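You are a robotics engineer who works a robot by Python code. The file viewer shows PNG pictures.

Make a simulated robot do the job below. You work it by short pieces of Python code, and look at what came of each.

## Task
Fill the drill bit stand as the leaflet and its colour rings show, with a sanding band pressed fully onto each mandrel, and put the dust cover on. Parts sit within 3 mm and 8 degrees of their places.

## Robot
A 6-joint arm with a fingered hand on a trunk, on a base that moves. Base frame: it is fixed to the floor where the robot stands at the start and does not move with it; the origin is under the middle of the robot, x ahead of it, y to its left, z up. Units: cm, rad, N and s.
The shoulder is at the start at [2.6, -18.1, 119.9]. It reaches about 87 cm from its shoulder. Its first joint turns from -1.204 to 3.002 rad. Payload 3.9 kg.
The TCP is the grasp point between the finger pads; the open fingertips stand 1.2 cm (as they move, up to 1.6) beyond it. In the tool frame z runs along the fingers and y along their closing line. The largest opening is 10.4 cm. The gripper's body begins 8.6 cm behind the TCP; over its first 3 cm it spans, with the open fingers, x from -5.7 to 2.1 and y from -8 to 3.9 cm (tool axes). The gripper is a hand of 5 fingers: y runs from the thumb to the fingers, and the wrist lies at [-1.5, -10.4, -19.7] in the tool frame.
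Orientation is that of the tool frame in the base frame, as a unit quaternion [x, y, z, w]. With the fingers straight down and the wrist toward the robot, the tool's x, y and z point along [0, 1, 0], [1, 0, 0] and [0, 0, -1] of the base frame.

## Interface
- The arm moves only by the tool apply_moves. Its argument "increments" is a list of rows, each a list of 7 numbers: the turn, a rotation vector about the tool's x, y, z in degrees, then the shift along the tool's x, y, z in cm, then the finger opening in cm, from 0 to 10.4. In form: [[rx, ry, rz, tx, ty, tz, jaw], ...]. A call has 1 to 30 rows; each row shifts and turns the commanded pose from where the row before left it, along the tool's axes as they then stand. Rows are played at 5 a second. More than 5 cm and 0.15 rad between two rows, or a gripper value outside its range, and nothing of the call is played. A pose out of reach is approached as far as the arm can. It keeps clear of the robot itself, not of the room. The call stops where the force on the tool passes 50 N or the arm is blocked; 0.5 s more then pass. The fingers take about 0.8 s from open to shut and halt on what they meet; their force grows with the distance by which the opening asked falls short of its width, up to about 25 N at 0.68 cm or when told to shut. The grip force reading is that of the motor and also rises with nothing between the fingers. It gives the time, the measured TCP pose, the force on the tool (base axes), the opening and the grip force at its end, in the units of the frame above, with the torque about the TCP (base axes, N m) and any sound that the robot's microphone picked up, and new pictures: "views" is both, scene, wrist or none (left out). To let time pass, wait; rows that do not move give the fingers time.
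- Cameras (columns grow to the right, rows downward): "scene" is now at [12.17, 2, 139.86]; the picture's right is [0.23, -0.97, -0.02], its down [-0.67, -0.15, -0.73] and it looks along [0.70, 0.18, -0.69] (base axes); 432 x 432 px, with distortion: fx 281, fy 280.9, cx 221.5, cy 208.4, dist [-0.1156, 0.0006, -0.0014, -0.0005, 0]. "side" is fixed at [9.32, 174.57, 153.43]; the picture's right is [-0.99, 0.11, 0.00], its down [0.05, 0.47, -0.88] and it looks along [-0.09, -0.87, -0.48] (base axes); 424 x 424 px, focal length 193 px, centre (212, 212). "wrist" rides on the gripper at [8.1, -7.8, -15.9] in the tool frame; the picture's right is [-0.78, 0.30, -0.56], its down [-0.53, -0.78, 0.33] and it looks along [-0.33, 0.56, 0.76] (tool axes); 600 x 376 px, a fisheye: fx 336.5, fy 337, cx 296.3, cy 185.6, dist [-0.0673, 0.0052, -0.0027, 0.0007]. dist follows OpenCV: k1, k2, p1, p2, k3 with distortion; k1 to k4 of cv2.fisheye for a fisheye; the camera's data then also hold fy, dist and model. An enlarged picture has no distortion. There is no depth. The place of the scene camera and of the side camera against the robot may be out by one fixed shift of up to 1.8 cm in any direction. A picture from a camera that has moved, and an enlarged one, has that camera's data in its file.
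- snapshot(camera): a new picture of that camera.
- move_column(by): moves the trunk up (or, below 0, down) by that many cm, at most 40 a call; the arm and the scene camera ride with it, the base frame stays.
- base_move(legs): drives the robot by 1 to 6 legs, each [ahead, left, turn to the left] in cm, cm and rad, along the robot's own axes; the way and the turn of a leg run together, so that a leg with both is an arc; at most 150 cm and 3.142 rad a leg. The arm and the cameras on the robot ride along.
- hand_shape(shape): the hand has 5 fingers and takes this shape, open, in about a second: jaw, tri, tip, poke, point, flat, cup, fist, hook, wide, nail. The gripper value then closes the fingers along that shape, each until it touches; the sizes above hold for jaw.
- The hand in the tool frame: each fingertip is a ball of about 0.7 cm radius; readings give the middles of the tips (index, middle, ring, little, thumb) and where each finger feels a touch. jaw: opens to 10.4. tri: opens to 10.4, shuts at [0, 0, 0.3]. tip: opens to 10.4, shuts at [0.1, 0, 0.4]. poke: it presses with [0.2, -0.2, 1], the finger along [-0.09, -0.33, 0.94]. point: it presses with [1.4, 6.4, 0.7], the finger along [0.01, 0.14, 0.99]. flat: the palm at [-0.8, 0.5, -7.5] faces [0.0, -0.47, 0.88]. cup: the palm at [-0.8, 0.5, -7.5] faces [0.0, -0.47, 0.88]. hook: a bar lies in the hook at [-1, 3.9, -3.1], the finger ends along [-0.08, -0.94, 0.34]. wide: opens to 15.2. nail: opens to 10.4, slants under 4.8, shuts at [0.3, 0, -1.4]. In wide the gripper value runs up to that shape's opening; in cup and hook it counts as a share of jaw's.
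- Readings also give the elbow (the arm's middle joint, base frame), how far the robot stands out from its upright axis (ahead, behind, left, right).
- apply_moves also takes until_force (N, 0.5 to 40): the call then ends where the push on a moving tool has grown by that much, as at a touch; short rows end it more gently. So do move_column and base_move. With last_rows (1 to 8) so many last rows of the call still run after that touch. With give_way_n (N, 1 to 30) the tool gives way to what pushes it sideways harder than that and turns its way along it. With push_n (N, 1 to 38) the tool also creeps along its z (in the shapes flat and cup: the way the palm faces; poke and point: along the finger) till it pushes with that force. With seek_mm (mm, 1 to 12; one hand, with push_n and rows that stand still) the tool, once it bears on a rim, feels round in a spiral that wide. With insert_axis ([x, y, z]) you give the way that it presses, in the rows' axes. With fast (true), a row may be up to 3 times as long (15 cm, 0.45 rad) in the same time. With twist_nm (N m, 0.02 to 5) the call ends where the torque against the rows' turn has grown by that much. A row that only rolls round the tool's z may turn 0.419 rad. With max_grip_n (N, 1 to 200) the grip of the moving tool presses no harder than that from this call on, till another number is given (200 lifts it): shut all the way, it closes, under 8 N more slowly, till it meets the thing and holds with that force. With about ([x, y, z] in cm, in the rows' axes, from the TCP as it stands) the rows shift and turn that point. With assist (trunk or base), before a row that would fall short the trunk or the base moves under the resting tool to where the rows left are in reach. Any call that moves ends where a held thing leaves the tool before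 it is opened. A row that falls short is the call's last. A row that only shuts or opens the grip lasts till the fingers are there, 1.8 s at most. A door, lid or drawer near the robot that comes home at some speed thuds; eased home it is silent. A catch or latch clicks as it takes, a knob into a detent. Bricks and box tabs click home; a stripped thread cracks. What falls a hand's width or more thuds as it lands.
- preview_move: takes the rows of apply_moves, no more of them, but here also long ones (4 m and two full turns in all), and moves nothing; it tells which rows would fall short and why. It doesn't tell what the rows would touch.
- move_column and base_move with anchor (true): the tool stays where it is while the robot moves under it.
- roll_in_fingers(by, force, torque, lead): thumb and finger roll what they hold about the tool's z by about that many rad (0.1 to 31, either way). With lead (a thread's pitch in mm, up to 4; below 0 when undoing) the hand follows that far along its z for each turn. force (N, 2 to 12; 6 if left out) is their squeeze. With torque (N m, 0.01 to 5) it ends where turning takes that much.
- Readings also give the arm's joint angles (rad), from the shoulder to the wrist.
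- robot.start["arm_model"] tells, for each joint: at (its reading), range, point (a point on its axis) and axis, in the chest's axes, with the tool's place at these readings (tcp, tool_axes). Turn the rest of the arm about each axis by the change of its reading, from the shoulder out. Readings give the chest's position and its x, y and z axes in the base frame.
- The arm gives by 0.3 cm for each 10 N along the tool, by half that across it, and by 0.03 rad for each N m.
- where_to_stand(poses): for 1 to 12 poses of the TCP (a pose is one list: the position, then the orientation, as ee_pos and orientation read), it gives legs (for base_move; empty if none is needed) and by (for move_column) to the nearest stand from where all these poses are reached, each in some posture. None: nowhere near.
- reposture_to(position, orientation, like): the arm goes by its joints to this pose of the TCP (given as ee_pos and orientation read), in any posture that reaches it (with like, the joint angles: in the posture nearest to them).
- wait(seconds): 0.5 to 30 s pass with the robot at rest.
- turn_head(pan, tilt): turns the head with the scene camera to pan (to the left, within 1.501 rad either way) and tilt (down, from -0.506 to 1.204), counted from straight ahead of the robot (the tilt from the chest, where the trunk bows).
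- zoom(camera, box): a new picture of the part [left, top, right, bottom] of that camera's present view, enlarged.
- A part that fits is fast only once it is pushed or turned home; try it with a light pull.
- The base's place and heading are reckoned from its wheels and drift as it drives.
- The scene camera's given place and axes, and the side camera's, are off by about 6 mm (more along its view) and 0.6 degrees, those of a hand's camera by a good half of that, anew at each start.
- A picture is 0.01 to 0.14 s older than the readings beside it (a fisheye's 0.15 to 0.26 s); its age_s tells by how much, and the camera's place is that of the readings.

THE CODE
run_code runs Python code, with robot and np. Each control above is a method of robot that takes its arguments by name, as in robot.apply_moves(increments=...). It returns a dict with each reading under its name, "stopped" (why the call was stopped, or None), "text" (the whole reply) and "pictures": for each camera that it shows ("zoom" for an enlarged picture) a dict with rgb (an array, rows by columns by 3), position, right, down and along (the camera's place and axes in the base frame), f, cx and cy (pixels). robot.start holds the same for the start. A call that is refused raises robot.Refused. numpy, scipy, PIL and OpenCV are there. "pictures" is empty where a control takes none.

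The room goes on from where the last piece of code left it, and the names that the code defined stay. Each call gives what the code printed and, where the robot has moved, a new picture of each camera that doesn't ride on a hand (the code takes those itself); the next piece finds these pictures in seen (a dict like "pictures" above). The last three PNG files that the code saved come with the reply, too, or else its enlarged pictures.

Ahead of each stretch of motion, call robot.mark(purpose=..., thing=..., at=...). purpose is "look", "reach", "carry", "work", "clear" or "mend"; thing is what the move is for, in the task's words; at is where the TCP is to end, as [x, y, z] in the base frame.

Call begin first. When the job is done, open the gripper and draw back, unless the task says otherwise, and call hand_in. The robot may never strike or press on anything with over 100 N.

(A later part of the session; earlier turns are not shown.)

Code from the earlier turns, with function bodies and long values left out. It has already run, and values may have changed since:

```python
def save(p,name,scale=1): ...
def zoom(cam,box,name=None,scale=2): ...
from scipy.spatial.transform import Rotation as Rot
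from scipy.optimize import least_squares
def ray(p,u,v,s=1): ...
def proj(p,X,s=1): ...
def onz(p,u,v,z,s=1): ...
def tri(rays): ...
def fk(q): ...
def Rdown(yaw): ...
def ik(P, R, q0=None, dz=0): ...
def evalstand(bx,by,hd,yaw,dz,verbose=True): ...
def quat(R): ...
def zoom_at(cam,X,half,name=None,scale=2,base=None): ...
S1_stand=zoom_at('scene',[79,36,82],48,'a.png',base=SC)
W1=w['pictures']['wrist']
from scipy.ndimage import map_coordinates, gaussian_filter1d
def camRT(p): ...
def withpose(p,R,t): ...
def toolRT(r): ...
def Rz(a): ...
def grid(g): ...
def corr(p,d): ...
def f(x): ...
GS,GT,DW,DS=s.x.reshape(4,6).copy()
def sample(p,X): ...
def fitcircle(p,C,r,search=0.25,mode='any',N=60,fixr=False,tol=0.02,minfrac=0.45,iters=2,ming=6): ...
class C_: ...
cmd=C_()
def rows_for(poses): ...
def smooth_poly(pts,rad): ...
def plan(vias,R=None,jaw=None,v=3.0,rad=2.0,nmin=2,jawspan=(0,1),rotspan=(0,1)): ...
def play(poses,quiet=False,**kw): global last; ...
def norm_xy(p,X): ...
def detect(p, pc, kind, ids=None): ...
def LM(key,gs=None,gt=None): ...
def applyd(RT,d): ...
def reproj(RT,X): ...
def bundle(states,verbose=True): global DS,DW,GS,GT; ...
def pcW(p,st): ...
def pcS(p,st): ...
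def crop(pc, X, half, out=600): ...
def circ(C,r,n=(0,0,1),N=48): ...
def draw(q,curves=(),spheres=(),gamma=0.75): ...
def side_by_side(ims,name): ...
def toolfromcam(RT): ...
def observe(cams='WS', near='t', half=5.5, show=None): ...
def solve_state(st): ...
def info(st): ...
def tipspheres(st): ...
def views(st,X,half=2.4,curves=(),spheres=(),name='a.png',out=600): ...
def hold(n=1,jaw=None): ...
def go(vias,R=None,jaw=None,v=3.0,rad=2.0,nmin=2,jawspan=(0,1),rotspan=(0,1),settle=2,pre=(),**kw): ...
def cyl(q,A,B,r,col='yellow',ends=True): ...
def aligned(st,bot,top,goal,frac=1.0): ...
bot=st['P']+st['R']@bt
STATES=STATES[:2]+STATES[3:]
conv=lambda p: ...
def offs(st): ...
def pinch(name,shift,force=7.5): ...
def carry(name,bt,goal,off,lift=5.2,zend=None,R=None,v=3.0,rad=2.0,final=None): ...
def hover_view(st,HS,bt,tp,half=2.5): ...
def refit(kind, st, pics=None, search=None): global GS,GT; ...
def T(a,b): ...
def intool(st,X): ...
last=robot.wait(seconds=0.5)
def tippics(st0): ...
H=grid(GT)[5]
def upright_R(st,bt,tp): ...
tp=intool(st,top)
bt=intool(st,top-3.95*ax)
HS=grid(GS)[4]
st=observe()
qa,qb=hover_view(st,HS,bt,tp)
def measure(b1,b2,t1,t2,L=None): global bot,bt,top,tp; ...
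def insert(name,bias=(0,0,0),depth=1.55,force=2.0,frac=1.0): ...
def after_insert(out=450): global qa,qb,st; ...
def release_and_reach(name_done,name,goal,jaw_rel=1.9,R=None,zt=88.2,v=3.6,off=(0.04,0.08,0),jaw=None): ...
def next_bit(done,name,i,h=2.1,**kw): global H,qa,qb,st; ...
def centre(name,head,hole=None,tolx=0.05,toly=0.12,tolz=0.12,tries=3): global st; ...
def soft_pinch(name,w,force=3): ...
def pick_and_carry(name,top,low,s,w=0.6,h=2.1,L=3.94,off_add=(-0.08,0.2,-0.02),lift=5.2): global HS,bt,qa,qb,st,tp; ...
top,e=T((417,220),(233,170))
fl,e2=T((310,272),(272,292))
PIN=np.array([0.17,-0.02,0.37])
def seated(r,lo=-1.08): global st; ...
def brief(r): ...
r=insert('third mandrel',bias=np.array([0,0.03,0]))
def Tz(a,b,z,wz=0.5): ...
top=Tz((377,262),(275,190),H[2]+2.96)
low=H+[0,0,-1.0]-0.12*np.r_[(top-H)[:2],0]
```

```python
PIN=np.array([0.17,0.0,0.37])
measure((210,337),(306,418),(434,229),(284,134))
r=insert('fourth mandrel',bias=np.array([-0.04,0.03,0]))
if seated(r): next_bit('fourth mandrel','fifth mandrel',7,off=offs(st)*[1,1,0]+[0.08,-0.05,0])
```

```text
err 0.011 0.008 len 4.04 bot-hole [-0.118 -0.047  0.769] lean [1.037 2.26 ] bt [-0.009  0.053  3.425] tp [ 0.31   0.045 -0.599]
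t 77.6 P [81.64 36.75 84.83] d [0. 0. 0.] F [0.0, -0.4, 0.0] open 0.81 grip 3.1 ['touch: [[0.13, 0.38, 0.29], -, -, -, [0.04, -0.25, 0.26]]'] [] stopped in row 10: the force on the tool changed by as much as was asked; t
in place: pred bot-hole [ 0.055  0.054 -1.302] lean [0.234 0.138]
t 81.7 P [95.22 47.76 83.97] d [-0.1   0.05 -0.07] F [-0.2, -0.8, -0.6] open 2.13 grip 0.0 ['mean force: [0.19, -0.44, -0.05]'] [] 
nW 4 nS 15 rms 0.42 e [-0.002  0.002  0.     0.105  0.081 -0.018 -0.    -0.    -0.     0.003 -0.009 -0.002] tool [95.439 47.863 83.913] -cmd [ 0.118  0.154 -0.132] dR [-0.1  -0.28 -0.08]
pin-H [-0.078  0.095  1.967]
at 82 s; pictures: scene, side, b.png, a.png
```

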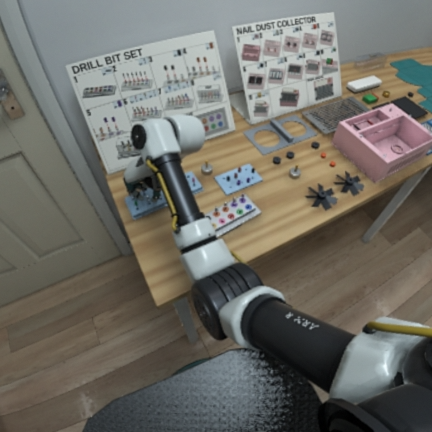

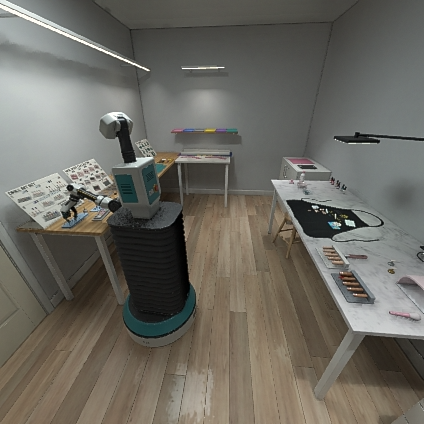

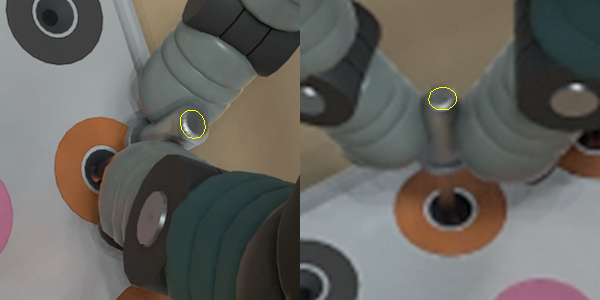

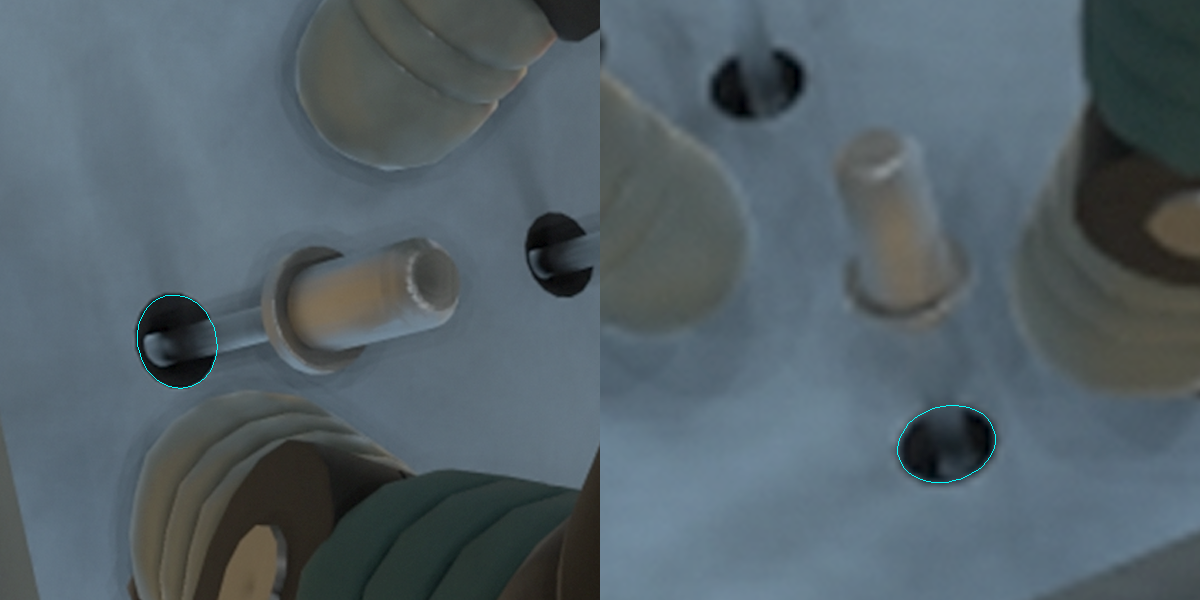

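```python
BOXES=[[170,170,330,330],[150,40,330,220],[20,130,220,330],[200,236,340,376],[0,226,150,376]]
def observe(cams='WS'):
    st={'oW':{},'oS':{},'S':None,'W':None,'pics':{}}
    Rt,tt=toolRT(last)
    w=robot.snapshot(camera='wrist')['pictures']['wrist']; st['W']=camRT(w); st['pics']['w']=w
    zs=[withpose(zoom('wrist',b),*st['W']) for b in BOXES]
    for p in zs:
        pc=corr(p,DW)
        for k in 'st':
            for kk,vv in detect(p,pc,k).items(): st['oW'].setdefault(kk,vv)
    st['pics']['W']=withpose(zoom('wrist',[235,205,325,295]),*st['W']); st['pics']['zs']=zs
    if 'S' in cams:
        s=robot.snapshot(camera='scene')['pictures']['scene']; st['S']=camRT(s); sc=corr(s,DS)
        for k,g in (('s',GS),('t',GT)):
            u,v=proj(sc,g[:3])[0]; p=withpose(zoom('scene',[u-42,v-42,u+42,v+42]),*st['S']); st['pics']['S'+k]=p
            st['oS'].update(detect(p,corr(p,DS),k))
        u,v=proj(sc,tt+[0,0,-2])[0]; st['pics']['S']=withpose(zoom('scene',[u-25,v-25,u+25,v+25]),*st['S'])
    solve_state(st); st['r']=last; st['cmd']=cmd.P.copy()
    return st
top0=Tz((434,278),(278,150),H[2]+2.96); rel=intool(st,top0); print(T((434,278),(278,150))[0]-H,top0-H)
st_old=st; st=observe(); info(st)
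# the same picture points under the better camera pose
qa=withpose(qa,*camRT(pcW(st['pics']['W'],st)))
top=Tz((434,278),(278,150),H[2]+2.96)
low=H+[0,0,-1.0]-0.12*np.r_[(top-H)[:2],0]
pick_and_carry('fifth mandrel',top,low,1,off_add=(-0.15,0.0,0.08))
```

```text
[-0.123 -0.13   3.221] [ 0.07  -0.163  2.972]
nW 12 nS 15 rms 0.58 e [-0.001  0.     0.001  0.144  0.099 -0.026 -0.    -0.    -0.     0.002 -0.008 -0.001] tool [95.44  47.857 83.92 ] -cmd [ 0.119  0.148 -0.125] dR [-0.03 -0.21 -0.05]
top-H [ 0.076 -0.168  2.97 ] lean [ 1.223 -2.712]
centre 0 [-0.251 -0.026 -0.125]
centre 1 [0.175 0.086 0.16 ]
centre 2 [-0.117 -0.135 -0.115]
centre 3 [-0.034  0.081  0.05 ]
t 86.5 P [95.42 47.57 83.97] d [ 0.03  0.06 -0.16] F [0.6, 0.4, 0.9] open 0.92 grip 3.6 ['mean force: [0.0, -0.04, -0.05]', 'touch: [[0.08, 0.31, 0.33], -, -, -, [-0.06, -0.18, 0.16]]'] [] 
t 89.4 P [81.88 39.24 86.75] d [-0.11 -0.18  0.07] F [-0.2, -0.4, 0.2] open 0.83 grip 2.8 ['mean force: [0.31, -0.27, -0.28]', 'touch: [[0.1, 0.35, 0.33], -, -, -, [-0.01, -0.38, 0.22]]'] [] 
nW 11 nS 19 rms 0.30 e [-0.001 -0.001 -0.001  0.029 -0.058  0.015 -0.    -0.    -0.     0.001 -0.004  0.007] tool [82.059 39.39  86.695] -cmd [ 0.067 -0.027  0.012] dR [-0.2  -0.2  -0.28]
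pred bot-hole [ 0.12  -0.149  0.611]
at 89 s; pictures: scene, side, a.png
```

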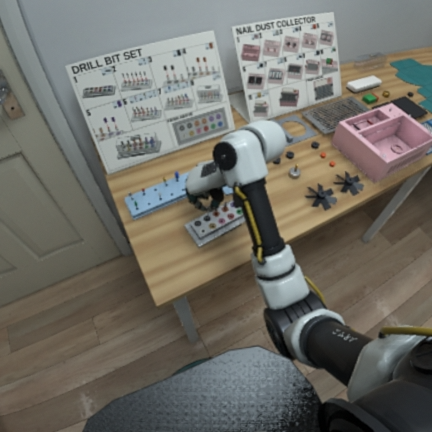

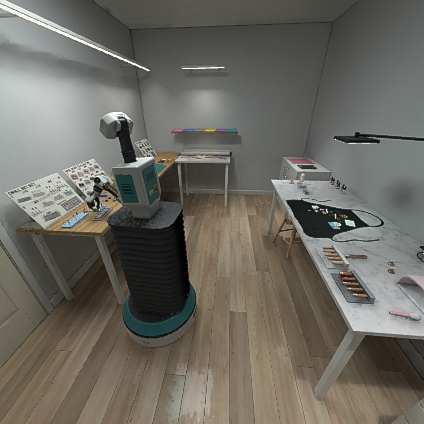

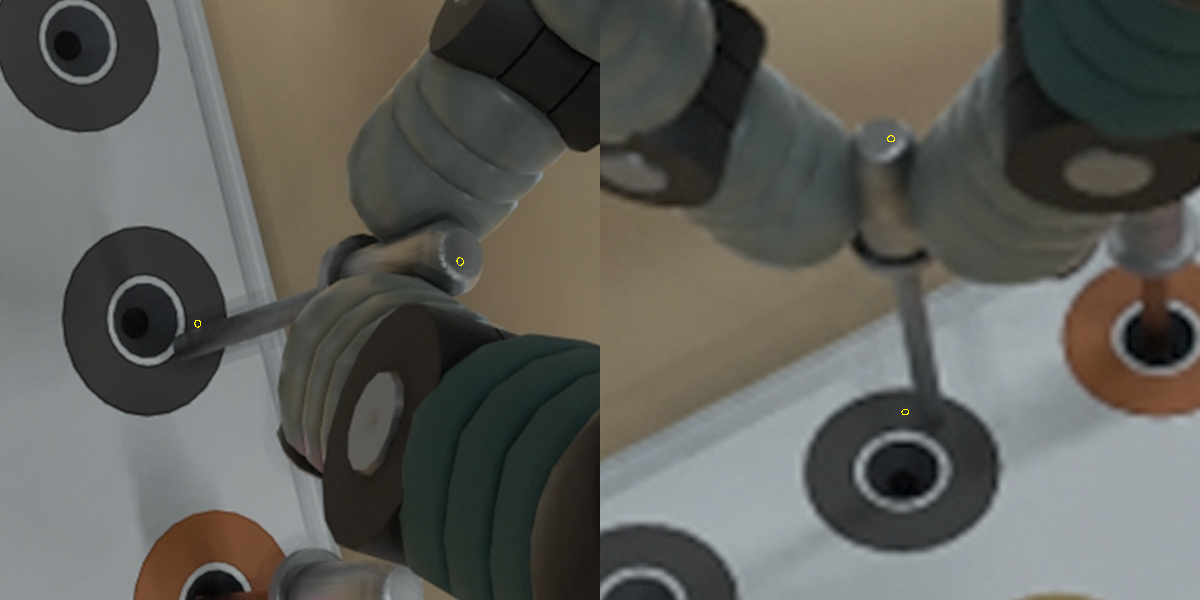

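```python
def centre(name,head,hole=None,tolx=0.075,toly=0.16,tolz=0.17,tries=3):
    global st
    for k in range(tries+1):
        d=intool(st,head)-PIN
        if hole is not None: d[1]=0.5*d[1]+0.5*(intool(st,hole)-PIN)[1]
        print('centre',k,d)
        if (abs(d[0])<tolx and abs(d[1])<toly and abs(d[2])<tolz) or k==tries: break
        tgt=cmd.P+st['R']@d*(0.9 if k==0 else 0.7)
        robot.mark(purpose='reach',thing=name,at=tgt.tolist())
        go([tgt],nmin=2,quiet=True); st=observe()
    return abs(d[0])<tolx+0.03
measure((184,348),(332,418),(459,257),(284,138))
r=insert('fifth mandrel',bias=np.array([0,0.0,0]))
if seated(r): next_bit('fifth mandrel','sixth mandrel',0,off=offs(st)*[1,1,0]+[0.02,0,-0.03])
```

```text
err 0.017 0.013 len 3.92 bot-hole [-0.065 -0.292  0.582] lean [3.471 2.66 ] bt [ 0.313 -0.129  3.52 ] tp [ 0.068  0.039 -0.391]
t 92.1 P [81.76 39.65 84.83] d [0. 0. 0.] F [-0.6, 0.0, 0.1] open 0.76 grip 3.0 ['touch: [[0.0, 0.22, 0.38], -, -, -, [0.1, -0.28, 0.54]]'] [] stopped in row 10: the force on the tool changed by as much as was asked; t
in place: pred bot-hole [ 0.044  0.198 -1.351] lean [-0.01  -0.057]
t 96.6 P [99.71 50.09 84.  ] d [ 0.3  -0.13 -0.07] F [-0.4, -0.8, 0.3] open 1.86 grip 0.1 ['mean force: [-0.2, -0.24, 0.31]'] [] 
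nW 7 nS 18 rms 0.43 e [-0.001  0.001 -0.001 -0.044  0.039 -0.04  -0.    -0.    -0.     0.015 -0.007 -0.009] tool [99.818 50.081 83.936] -cmd [ 0.407 -0.144 -0.139] dR [ 0.04 -0.23 -0.1 ]
pin-H [ 0.196 -0.206  1.991]
at 97 s; pictures: scene, side, b.png, a.png
```

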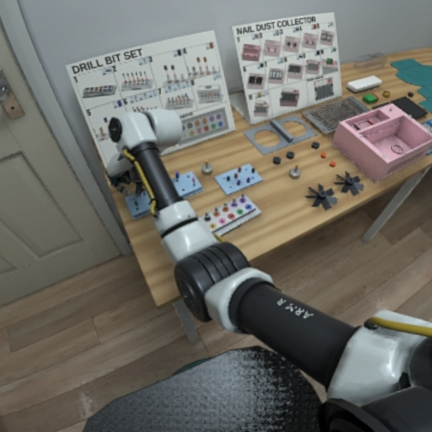

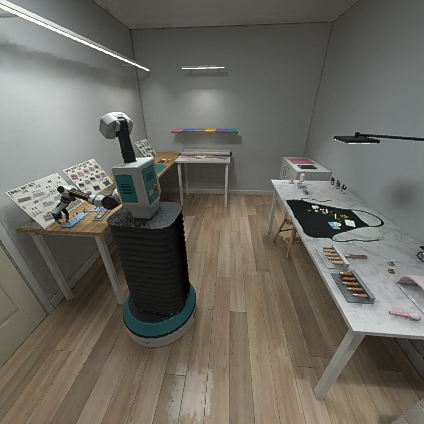

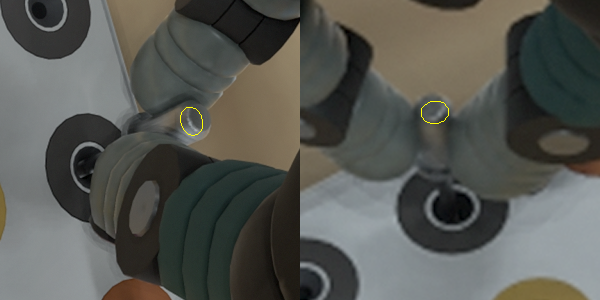

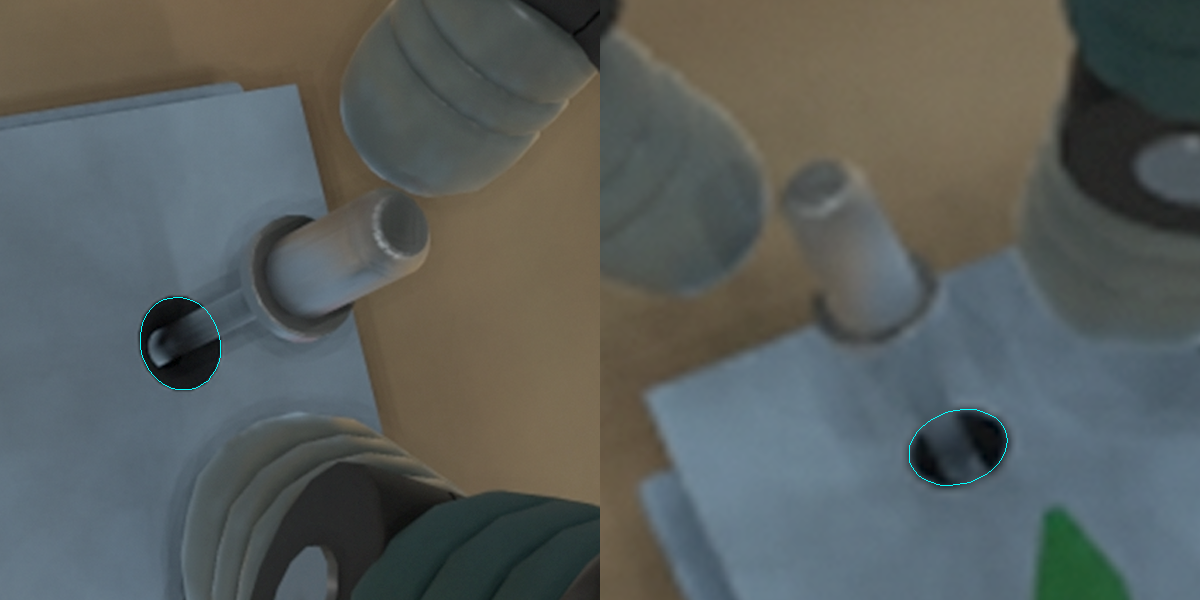

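```python
print(T((402,224),(216,182))[0]-H)
top=Tz((402,224),(216,182),H[2]+2.96,wz=2)
low=H+[0,0,-1.0]-0.12*np.r_[(top-H)[:2],0]
pick_and_carry('sixth mandrel',top,low,0,off_add=(-0.2,0.1,0.08))
```

```text
[-0.035  0.229  3.044]
top-H [0.027 0.221 2.961] lean [0.436 3.573]
centre 0 [ 0.394  0.052 -0.11 ]
centre 1 [ 0.002  0.1   -0.017]
t 99.1 P [99.46 50.33 83.99] d [ 0.25 -0.19 -0.18] F [0.1, 0.8, 0.3] open 0.75 grip 2.9 ['mean force: [-0.07, 0.15, 0.05]', 'touch: [[0.06, 0.3, 0.48], -, -, -, [0.06, -0.35, 0.16]]'] [] 
t 102.6 P [82.23 42.07 86.7 ] d [ 0.04 -0.05 -0.02] F [-0.2, -0.2, 0.0] open 0.55 grip 3.0 ['mean force: [0.03, 0.11, -0.39]', 'touch: [[0.17, 0.31, 0.35], -, -, -, [0.03, -0.35, 0.19]]'] [] 
nW 8 nS 16 rms 0.46 e [-0.002  0.    -0.     0.011  0.041 -0.029 -0.     0.    -0.    -0.01  -0.003  0.018] tool [82.289 42.205 86.678] -cmd [ 0.095  0.082 -0.044] dR [-0.09 -0.11  0.1 ]
pred bot-hole [-0.011  0.155  0.671]
at 103 s; pictures: scene, side, a.png
```

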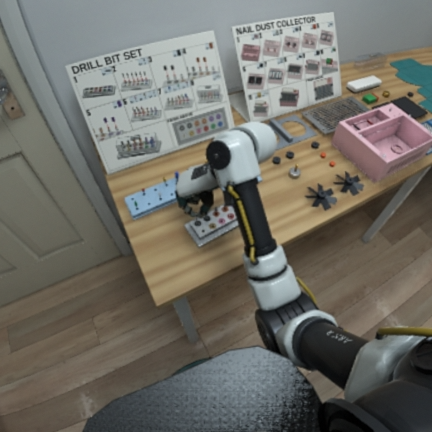

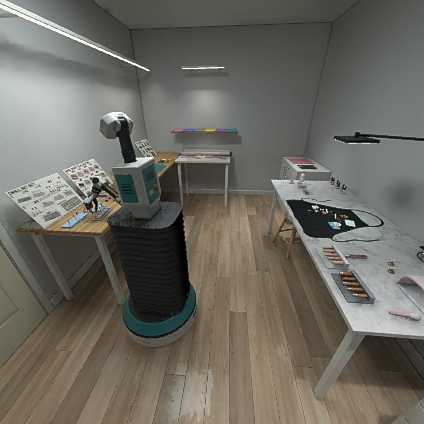

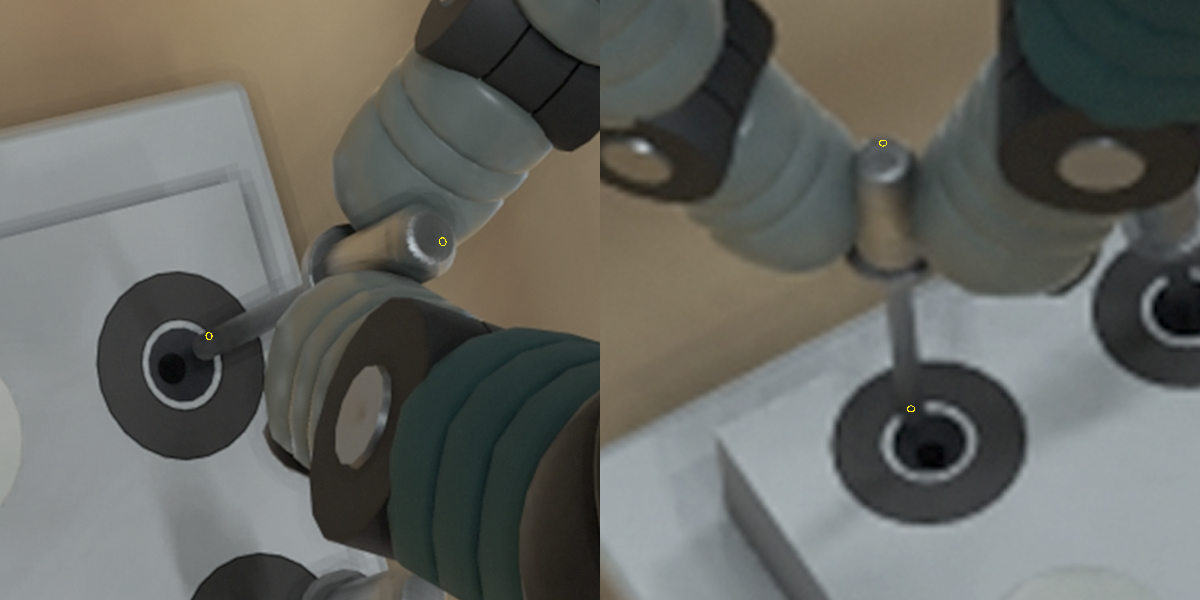

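```python
def measure(b1,b2,t1,t2,L=None):
    global bt,tp,bot,top
    zb=(st['P']+st['R']@bt)[2]; zt=(st['P']+st['R']@tp)[2]
    top=Tz(t1,t2,zt,wz=0.08) if t1 is not None else st['P']+st['R']@tp
    bot=Tz(b1,b2,zb,wz=0.08)
    bt,tp=intool(st,bot),intool(st,top)
    print('err',T(b1,b2)[1],'len %.2f'%np.linalg.norm(top-bot),'bot-hole',bot-HS,'lean',np.degrees((top-bot)[:2]/np.linalg.norm(top-bot)),'bt',bt,'tp',tp)
measure((205,346),(308,412),(431,240),(285,156))
r=insert('sixth mandrel',bias=np.array([0,0.0,0]))
print(seated(r))
s0=STATES[0]
pS=pcS(S1_stand,s0); pW=pcW(W1,s0)
BUV={'k1':((452,96),(491,534)),'o1':((521,71),(506,573)),'o2':((553,17),(538,597)),'p1':((545,133),(464,576)),'p2':((632,108),(475,624))}
for k,(a,b) in BUV.items(): print(k,tri([ray(pS,*a,2),ray(pW,b[0]+1,b[1]+1,2)]))
print('corner',tri([ray(pS,328,102,2),ray(pW,508,481,2)]),tri([ray(pS,437,256,2),ray(pW,405,510,2)]))
```

```text
err 0.034 len 4.07 bot-hole [0.018 0.111 0.528] lean [-1.79   1.475] bt [-0.004  0.003  3.565] tp [ 0.306 -0.033 -0.492]
t 105.1 P [82.4  41.74 84.75] d [ 0.11 -0.18  0.11] F [0.4, -0.8, 1.6] open 0.39 grip 0.3 ['touch: [[0.03, 0.46, 0.63], -, -, -, [0.16, -0.3, 0.41]]'] [] 
in place: pred bot-hole [ 0.106 -0.128 -1.414] lean [ 0.088 -0.023]
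False
k1 (array([89.238, 26.498, 82.073]), [0.09331335647858761, 0.09331335647858678])
o1 (array([88.867, 24.05 , 81.871]), [0.04776990595417567, 0.04776990595415802])
o2 (array([89.886, 21.781, 81.928]), [0.07252237486070458, 0.0725223748607381])
p1 (array([86.427, 25.235, 81.968]), [0.06286166872463414, 0.06286166872466788])
p2 (array([85.416, 22.609, 82.123]), [0.05771475494286396, 0.05771475494284875])
corner (array([92.761, 28.637, 80.402]), [0.019771197788173073, 0.019771197788202636]) (array([85.724, 30.107, 80.591]), [0.0333456973583163, 0.03334569735829866])
at 105 s; pictures: scene, side, b.png
```

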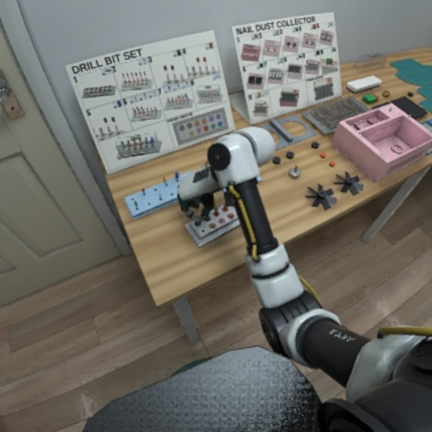

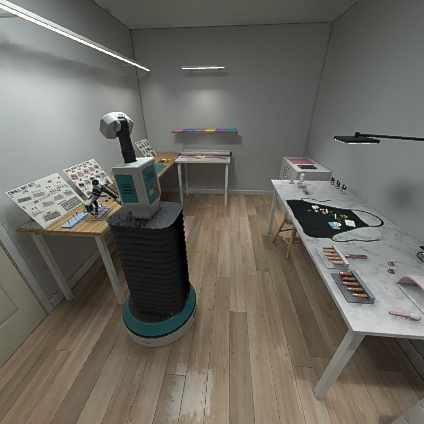

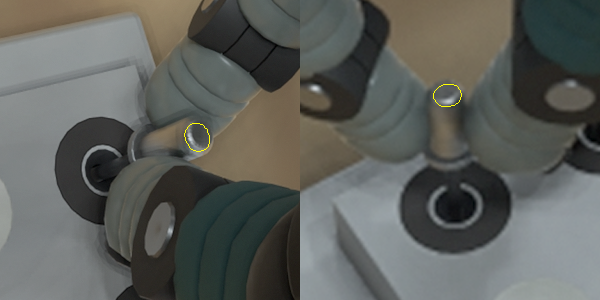

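```python
ZB=81.95
BANDS={k:onz(pS,*uv,ZB,2) for k,uv in dict(k1=(452,96),o1=(521,71),o2=(553,17),k2=(675,23),p1=(545,133),p2=(632,108)).items()}
PEGS=[onz(pS,*uv,81.02,2) for uv in [(414,101),(471,181),(573,140),(612,25),(673,98),(514,62)]]
print({k:v for k,v in BANDS.items()}); print(np.array(PEGS))
def clearance(k,yaw,opening,left):
    e=np.array([np.cos(np.radians(yaw)),np.sin(np.radians(yaw))]); c=BANDS[k][:2]; out=[]
    for sgn,R_ in ((1,0.72),(-1,0.85)):
        for op in (opening,0.87):
            b=c+sgn*e*(op/2+R_)
            out.append((min([np.linalg.norm(b-BANDS[j][:2])-R_-0.44 for j in left if j!=k]+[9]),
                        min(np.hypot(max(np.linalg.norm(b-p[:2])-0.24,0),81.62-81.02)-R_ for p in PEGS)))
    return np.min(out,0)
left=list(BANDS)
for k in ['k1','k2','o1','o2','p1','p2']:
    print(k,[(y,tuple(clearance(k,y,1.6,left).round(2).tolist())) for y in (10,20,30,42,55,65)]); left.remove(k)
```

```text
{'k1': array([89.426, 26.429, 81.95 ]), 'o1': array([88.867, 24.108, 81.95 ]), 'o2': array([89.951, 21.803, 81.95 ]), 'k2': array([87.339, 19.017, 81.95 ]), 'p1': array([86.505, 25.235, 81.95 ]), 'p2': array([85.58 , 22.505, 81.95 ])}
[[90.642 26.9   81.02 ]
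 [87.064 27.664 81.02 ]
 [86.328 24.166 81.02 ]
 [89.139 19.933 81.02 ]
 [85.642 20.592 81.02 ]
 [89.912 23.408 81.02 ]]
k1 [(10, (0.29, -0.12)), (20, (0.22, -0.12)), (30, (0.25, -0.12)), (42, (0.1, -0.08)), (55, (-0.25, 0.05)), (65, (-0.45, 0.19))]
k2 [(10, (1.6, 0.05)), (20, (1.4, -0.05)), (30, (1.25, -0.06)), (42, (1.15, 0.02)), (55, (1.16, 0.24)), (65, (1.26, 0.45))]
o1 [(10, (0.31, 0.1)), (20, (0.59, 0.25)), (30, (0.72, 0.47)), (42, (0.83, 0.66)), (55, (0.92, 0.84)), (65, (0.67, 0.69))]
o2 [(10, (1.63, 0.74)), (20, (1.8, 0.53)), (30, (2.03, 0.29)), (42, (2.34, 0.02)), (55, (2.7, -0.18)), (65, (2.97, -0.23))]
p1 [(10, (1.24, 0.44)), (20, (0.96, 0.29)), (30, (0.68, 0.14)), (42, (0.36, -0.02)), (55, (0.09, -0.17)), (65, (-0.03, -0.23))]
p2 [(10, (9.0, 0.69)), (20, (9.0, 0.51)), (30, (9.0, 0.3)), (42, (9.0, 0.07)), (55, (9.0, -0.09)), (65, (9.0, -0.12))]
at 105 s; pictures: none, as the robot has not moved
```

```python
goal=BANDS['k1']+[0,0,1.9]
r=release_and_reach('sixth mandrel','first black sanding band',goal,jaw_rel=1.65,zt=87.6,off=offs(st)*[1,1,0]*0.5)
st=observe(); info(st)
sc=pcS(robot.snapshot(camera='scene')['pictures']['scene'],st); u,v=proj(sc,[88,24,81.5])[0]
pBS=pcS(withpose(zoom('scene',[u-30,v-30,u+30,v+30]),*st['S']),st)
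pBW=pcW(withpose(zoom('wrist',[170,216,330,376]),*st['W']),st)
side_by_side([draw(crop(pBW,[88.3,25.2,81.3],4.2,700)),draw(crop(pBS,[88,24,81.5],5.5,700))],'a.png')
draw(crop(pcS(st['pics']['Ss'],st),GS[:3]+[0,0,1],9,700)).save('b.png')
```

```text
t 108.8 P [89.46 26.08 84.23] d [ 0.02 -0.25  0.01] F [0.5, -0.2, -0.4] open 1.55 grip 0.1 ['mean force: [-0.23, 0.06, -0.04]'] [] 
nW 15 nS 24 rms 0.27 e [-0.     0.    -0.    -0.046 -0.015 -0.021 -0.    -0.     0.     0.008  0.003 -0.005] tool [89.434 26.225 84.179] -cmd [-0.002 -0.101 -0.041] dR [-0.11  0.09 -0.02]
at 109 s; pictures: scene, side, a.png, b.png
```

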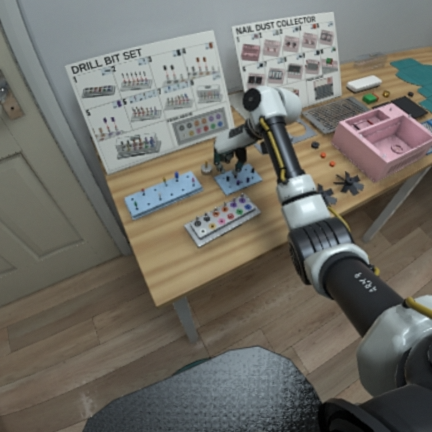

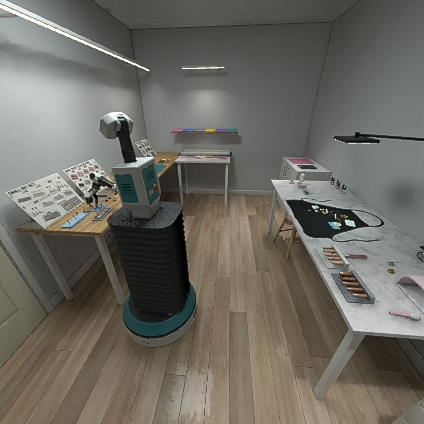

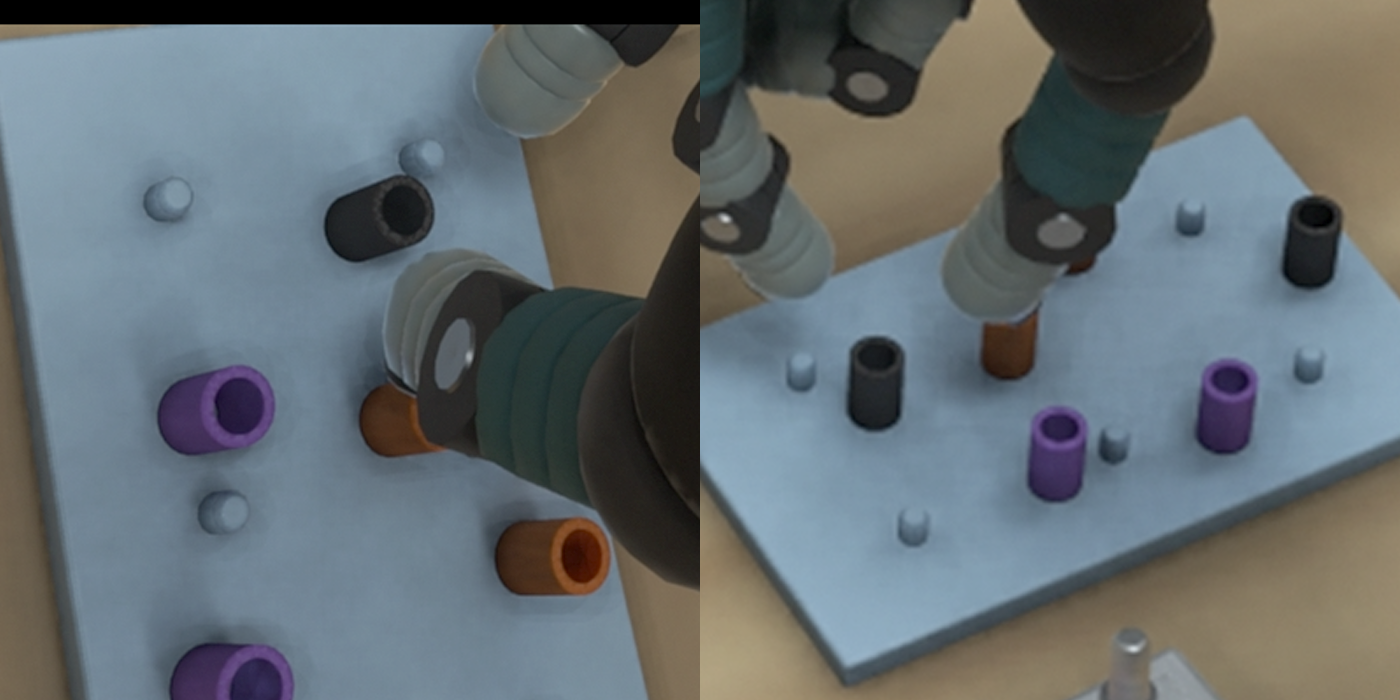

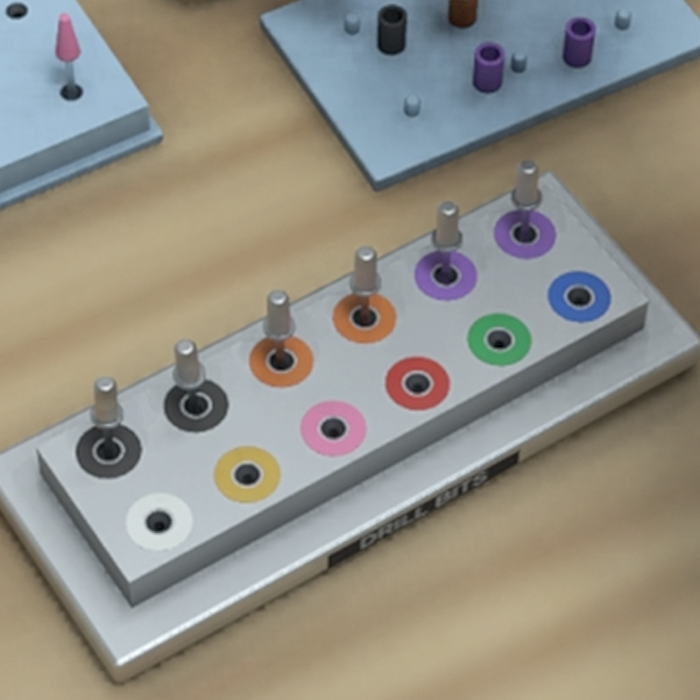

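```python
qa=crop(pBW,[88.3,25.2,81.3],4.2,700); qb=crop(pBS,[88,24,81.5],5.5,700)
for k,(a,b) in dict(k1=((404,210),(177,355)),p1=((238,405),(359,426)),p2=((255,685),(530,378)),k1bot=((355,229),(175,411)),p1bot=((191,418),(355,480)),pegA=((428,155),(102,362)),pegB=((174,196),(214,517)),pegC=((229,511),(415,434))).items():
    print(k,T(a,b))
for k,uv in dict(k1=(404,210),p1=(238,405),o2=(581,556)).items():
    C=onz(qa,*uv,81.95)
    print(k,fitcircle(pBW,C,0.31,search=0.07,minfrac=0.3,ming=2),fitcircle(pBW,C,0.44,search=0.06,minfrac=0.3,ming=2))
```

```text
k1 (array([89.299, 26.484, 81.998]), 0.007)
p1 (array([86.392, 25.289, 82.023]), 0.009)
p2 (array([85.397, 22.656, 82.141]), 0.011)
k1bot (array([89.321, 26.464, 80.678]), 0.006)
p1bot (array([86.393, 25.261, 80.734]), 0.014)
pegA (array([90.495, 26.97 , 81.14 ]), 0.023)
pegB (array([86.98 , 27.691, 81.126]), 0.007)
pegC (array([86.22 , 24.202, 81.209]), 0.01)
k1 (array([89.319, 26.48 , 81.95 ]), np.float64(0.3102267681885162), np.float64(0.9833333333333333)) (array([89.334, 26.478, 81.95 ]), np.float64(0.4242198046040754), np.float64(0.7833333333333333))
p1 (array([86.429, 25.263, 81.95 ]), np.float64(0.30338089073897273), np.float64(1.0)) (array([86.42 , 25.268, 81.95 ]), np.float64(0.4424932293863866), np.float64(0.9666666666666667))
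o2 (array([89.847, 21.852, 81.95 ]), np.float64(0.3052764130723084), np.float64(1.0)) (array([89.844, 21.854, 81.95 ]), np.float64(0.4358289937221965), np.float64(0.9333333333333333))
at 109 s; pictures: none, as the robot has not moved
```

```python
ZB=82.0
for k,uv in dict(k1=(452,96),o1=(521,71),o2=(553,17),k2=(675,23),p1=(545,133),p2=(632,108)).items():
    C=onz(pS,*uv,ZB,2)
    o=[fitcircle(p,C,0.37,search=0.16,minfrac=0.3,ming=2,mode='dark') for p in ()]
    BANDS[k]=C
dd=np.mean([np.array([89.29,26.49,ZB])-BANDS['k1'],np.array([86.40,25.28,ZB])-BANDS['p1'],onz(qa,581,556,ZB)-BANDS['o2']],0); print(dd)
for k in BANDS: BANDS[k]=BANDS[k]+dd
BANDS['k1']=np.array([89.29,26.49,ZB])
PEGS=[onz(pS,*uv,81.14,2)+dd*0 for uv in [(414,101),(471,181),(573,140),(612,25),(673,98),(514,62)]]
print(BANDS,np.array(PEGS))
def clearance(k,yaw,opening,left):
    e=np.array([np.cos(np.radians(yaw)),np.sin(np.radians(yaw))]); c=BANDS[k][:2]; out=[]
    for sgn,R_,zc in ((1,0.7,81.6),(-1,0.8,81.68)):
        for op in (opening,1.2,0.87):
            b=c+sgn*e*(op/2+R_)
            out.append((min([np.linalg.norm(b-BANDS[j][:2])-R_-0.12-0.44 for j in left if j!=k]+[9]),
                        min(np.hypot(max(np.linalg.norm(b-p[:2])-0.21,0),zc-81.14)-R_ for p in PEGS)))
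    return np.min(out)
left=list(BANDS)
for k in ['k1','k2','o1','o2','p1','p2']:
    print(k,[(y,float(clearance(k,y,1.65,left).round(2))) for y in (-40,-30,-20,-10,0,10,20,30,42,55,65,75)]); left.remove(k)
```

```text
[-0.096  0.025  0.   ]
{'k1': array([89.29, 26.49, 82.  ]), 'o1': array([88.738, 24.166, 82.   ]), 'o2': array([89.822, 21.864, 82.   ]), 'k2': array([87.212, 19.079, 82.   ]), 'p1': array([86.378, 25.293, 82.   ]), 'p2': array([85.454, 22.565, 82.   ])} [[90.559 26.972 81.14 ]
 [86.989 27.735 81.14 ]
 [86.255 24.244 81.14 ]
 [89.06  20.019 81.14 ]
 [85.57  20.677 81.14 ]
 [89.831 23.488 81.14 ]]
k1 [(-40, 0.22), (-30, 0.15), (-20, 0.12), (-10, -0.03), (0, -0.17), (10, -0.24), (20, -0.24), (30, -0.24), (42, -0.16), (55, -0.3), (65, -0.5), (75, -0.59)]
k2 [(-40, -0.08), (-30, 0.01), (-20, 0.2), (-10, 0.43), (0, 0.21), (10, 0.02), (20, -0.1), (30, -0.12), (42, -0.01), (55, 0.23), (65, 0.47), (75, 0.71)]
o1 [(-40, -0.24), (-30, -0.36), (-20, -0.35), (-10, -0.22), (0, -0.04), (10, 0.11), (20, 0.27), (30, 0.44), (42, 0.63), (55, 0.83), (65, 0.59), (75, 0.31)]
o2 [(-40, 0.39), (-30, 0.58), (-20, 0.76), (-10, 0.94), (0, 0.98), (10, 0.78), (20, 0.57), (30, 0.34), (42, 0.06), (55, -0.17), (65, -0.23), (75, -0.21)]
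p1 [(-40, 0.25), (-30, 0.4), (-20, 0.54), (-10, 0.67), (0, 0.62), (10, 0.48), (20, 0.34), (30, 0.19), (42, 0.02), (55, -0.14), (65, -0.23), (75, -0.26)]
p2 [(-40, 0.55), (-30, 0.74), (-20, 0.93), (-10, 1.05), (0, 0.87), (10, 0.68), (20, 0.49), (30, 0.26), (42, 0.0), (55, -0.19), (65, -0.22), (75, -0.18)]
at 109 s; pictures: none, as the robot has not moved
```

```python
def find_band(k,st):
    pc=pcW(st['pics']['W'],st); C=BANDS[k]
    o=fitcircle(pc,C,0.306,search=0.1,minfrac=0.35,ming=2)
    o2=fitcircle(pc,C if o is None else o[0],0.435,search=0.07,minfrac=0.25,ming=2)
    print(k,'inner',None if o is None else (o[0]-C,round(o[1],3),round(o[2],2)),'outer',None if o2 is None else (o2[0]-C,round(o2[1],3),round(o2[2],2)))
    return None if o is None else o[0]
Rk=Rdown(-22)
tgt=BANDS['k1']+[0,0,1.0]-Rk@PIN-offs(st)
ps=plan([tgt],R=Rk,nmin=3); ps=[(R_,P_,j) for R_,P_,j in ps]
rv=Rot.from_matrix(cmd.R.T@Rk).as_rotvec(); n=10
ps=[]
for k in range(1,n+1):
    u=0.5-0.5*np.cos(np.pi*k/n); u=0.5*u+0.5*k/n
    ps.append((cmd.R@Rot.from_rotvec(rv*u).as_matrix(),cmd.P+(tgt-cmd.P)*u,cmd.jaw))
print(np.degrees(np.linalg.norm(rv))); print(robot.preview_move(increments=rows_for(ps))['text'])
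robot.mark(purpose='reach',thing='first black sanding band',at=(tgt+[0,0,-1.44]).tolist())
r=play(ps+[ps[-1]]*2)
st=observe(); info(st)
find_band('k1',st); print('pin-band',st['P']+st['R']@PIN-BANDS['k1'])
qa,qb=views(st,BANDS['k1'],half=2.2,curves=[(circ(BANDS['k1'],0.306),'lime')],out=450)
```

```text
63.999999999999986
every row is in reach
fingertips at the last pose, as now bent (base frame): [[90.7, 25.8, 83.0], [88.7, 25.6, 88.1], [87.7, 24.4, 89.0], [87.2, 23.3, 89.6], [87.8, 26.9, 83.1]]
t 111.3 P [89.38 26.48 83.31] d [ 0.15  0.05 -0.1 ] F [0.3, 0.4, 0.1] open 1.55 grip 0.0 ['mean force: [0.33, 0.12, -0.3]'] [] 
nW 6 nS 20 rms 0.76 e [-0.001  0.001 -0.008  0.052  0.235  0.017  0.    -0.     0.    -0.002  0.009 -0.01 ] tool [89.292 26.473 83.363] -cmd [ 0.064  0.04  -0.048] dR [-0.18  0.09  0.03]
k1 inner (array([ 0.012, -0.   ,  0.   ]), np.float64(0.37), np.float64(0.55)) outer (array([0.023, 0.048, 0.   ]), np.float64(0.416), np.float64(0.78))
pin-band [0.066 0.14  0.992]
at 111 s; pictures: scene, side, a.png
```

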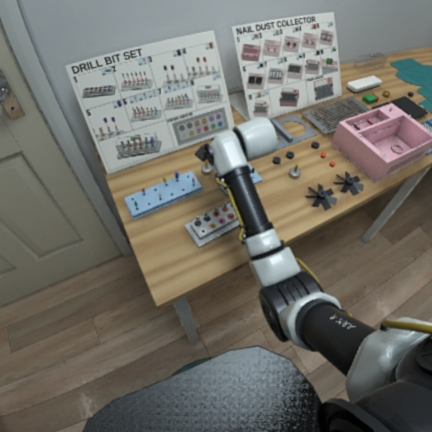

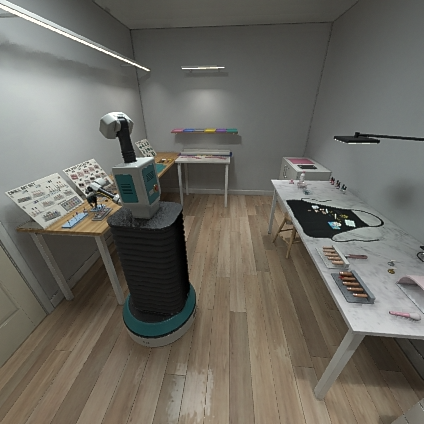

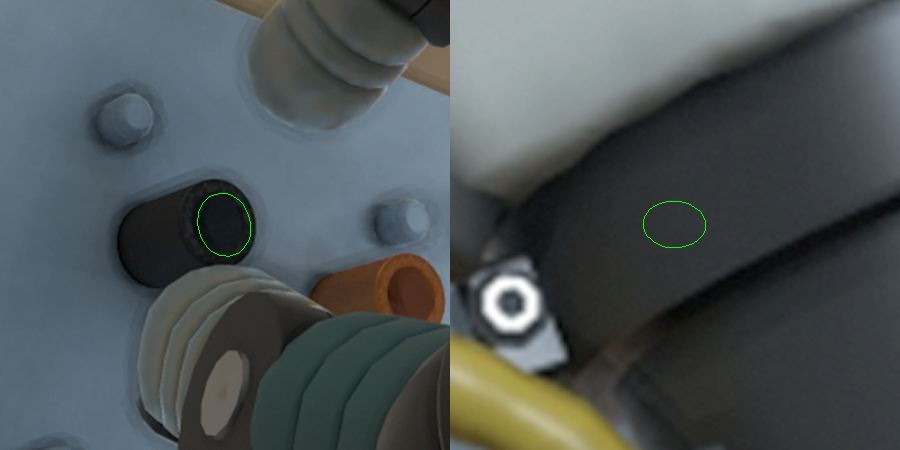

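```python
def silhouette(pc,top,ax,r,L,N=40):
    # points of a cylinder's outline (3D) and their outward directions
    ax=ax/np.linalg.norm(ax); v=top-ax*L/2-pc['position']; v/=np.linalg.norm(v)
    n=np.cross(ax,v); n/=np.linalg.norm(n); f=np.cross(n,ax)  # f: away from the camera
    if f@v<0: f=-f
    th=np.linspace(0,np.pi,N//2)
    far=np.outer(np.cos(th),n)+np.outer(np.sin(th),f)
    pts=[top+r*far, top-ax*L-r*far]; nn=[far,-far]
    s=np.linspace(0.08,0.92,N//4)[:,None]
    for sg in (1,-1): pts.append(top-ax*L*s+sg*r*n); nn.append(np.tile(sg*n,(len(s),1)))
    return np.vstack(pts),np.vstack(nn)
def edges(pc,P,Nn,search=0.12,ming=5):
    rr=np.arange(-search,search+1e-6,0.006)
    X=P[:,None,:]+Nn[:,None,:]*rr[None,:,None]
    v,ok=sample(pc,X.reshape(-1,3)); v=v.reshape(len(P),len(rr),3); ok=ok.reshape(len(P),-1).all(1)
    g=np.linalg.norm(gaussian_filter1d(v,2.0,axis=1,order=1,mode='nearest'),axis=2)*8
    k=g.argmax(1); ok&=(g.max(1)>ming)&(k>0)&(k<len(rr)-1)
    return proj(pc,P+Nn*rr[k][:,None]),ok
def fit_band_xy(pc,C,search=0.14):
    C=np.array(C,float); z=np.array([0,0,1.])
    for it in range(3):
        P,Nn=silhouette(pc,C,z,0.435,1.29); uv,ok=edges(pc,P,Nn,search)
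        n2=proj(pc,P+0.01*Nn)-proj(pc,P); n2/=np.linalg.norm(n2,axis=1)[:,None]
        sc=pc['f']/np.linalg.norm(C-pc['position'])
        f=lambda x: (((proj(pc,P+np.r_[x,0])-uv)*n2).sum(1)/sc/0.012)[ok]
        s=least_squares(f,[0,0],loss='cauchy'); C[:2]+=s.x; search=0.07
    return C,float(np.mean(abs(s.fun)<2)*ok.mean())
def find_band(k,st):
    pc=pcW(st['pics']['W'],st); C,q=fit_band_xy(pc,BANDS[k]); print(k,'found',C-BANDS[k],'q %.2f'%q); return C,q
def centre_band(name,k,tolx=0.08,toly=0.09,tolz=0.09,tries=4):
    global st
    for i in range(tries+1):
        C,q=find_band(k,st)
        if q<0.3: C=BANDS[k]
        d=intool(st,C+[0,0,-0.44])-PIN
        print('centre',i,d)
        if (abs(d[0])<tolx and abs(d[1])<toly and abs(d[2])<tolz) or i==tries: break
        tgt=cmd.P+st['R']@d*(1.0 if abs(d[2])>0.5 else 0.75)
        robot.mark(purpose='reach',thing=name,at=tgt.tolist())
        go([tgt],nmin=2,v=1.0,quiet=True); st=observe()
    return abs(d[0])<tolx+0.03 and abs(d[1])<toly+0.05,C
ok,C=centre_band('first black sanding band','k1'); print(ok); info(st); brief(last)
pc=pcW(st['pics']['W'],st); P,_=silhouette(pc,C,np.array([0,0,1.]),0.435,1.29)
draw(crop(pc,C,2.0,500),curves=[(P[:20],'lime'),(P[20:40],'lime')]).save('a.png')
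```

```text
k1 found [0.014 0.068 0.   ] q 0.82
centre 0 [-0.081 -0.02   1.433]
k1 found [0.023 0.039 0.   ] q 0.85
centre 1 [0.07  0.021 0.064]
True
nW 13 nS 20 rms 0.58 e [-0.001 -0.    -0.002  0.019  0.156 -0.162 -0.    -0.    -0.     0.004 -0.007  0.011] tool [89.201 26.315 81.994] -cmd [ 0.024 -0.046  0.015] dR [ 0.05 -0.15 -0.2 ]
t 112.5 P [89.2  26.24 81.96] d [ 0.02 -0.12 -0.02] F [-0.2, -0.4, -0.6] open 1.55 grip 0.1 ['mean force: [0.04, 0.35, 0.0]'] []
at 112 s; pictures: scene, side, a.png
```

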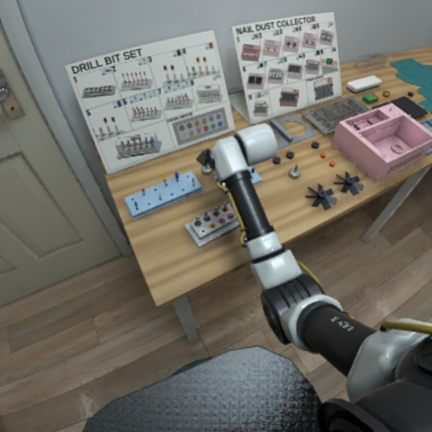

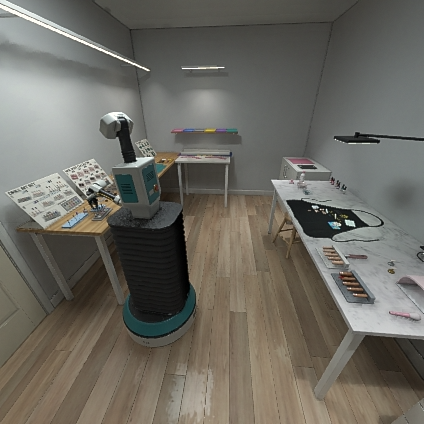

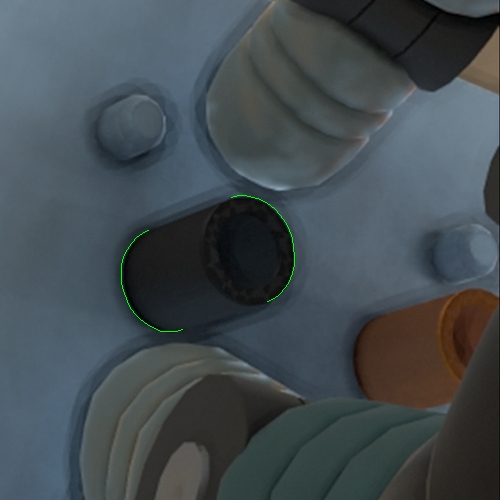

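```python
def held(r): return r['stopped'] is None and 'touch' in r['text'] and r['text'].split('touch:')[1].split('\n')[0].count('[')>=3
robot.mark(purpose='reach',thing='first black sanding band',at=cmd.P.tolist())
r=play([(cmd.R,cmd.P.copy(),j) for j in (1.15,0.65,0.65)],max_grip_n=3)
print(held(r),r['fingertips'])
st=observe(); info(st)
pc=pcW(st['pics']['W'],st); P,_=silhouette(pc,C,np.array([0,0,1.]),0.435,1.29)
draw(crop(pc,C,2.0,500),curves=[(P[:20],'lime'),(P[20:40],'lime')]).save('a.png')
```

```text
t 114.0 P [89.22 26.23 81.99] d [ 0.04 -0.13  0.01] F [-0.5, 0.5, 0.7] open 0.8 grip 3.0 ['mean force: [-0.22, 0.04, -0.13]', 'touch: [[0.1, 0.4, 0.31], -, -, -, [0.04, -0.31, 0.29]]'] [] 
True [[0.14, 0.91, 0.44], [-0.85, -0.31, -5.26], [-2.51, -0.73, -5.98], [-3.65, -0.72, -6.64], [-0.07, -1.09, 0.28]]
nW 14 nS 20 rms 0.65 e [-0.001 -0.    -0.001  0.004  0.157 -0.135  0.    -0.    -0.     0.002 -0.003  0.004] tool [89.245 26.3   82.   ] -cmd [ 0.067 -0.061  0.021] dR [ 0.04 -0.19 -0.2 ]
at 114 s; pictures: scene, side, a.png
```

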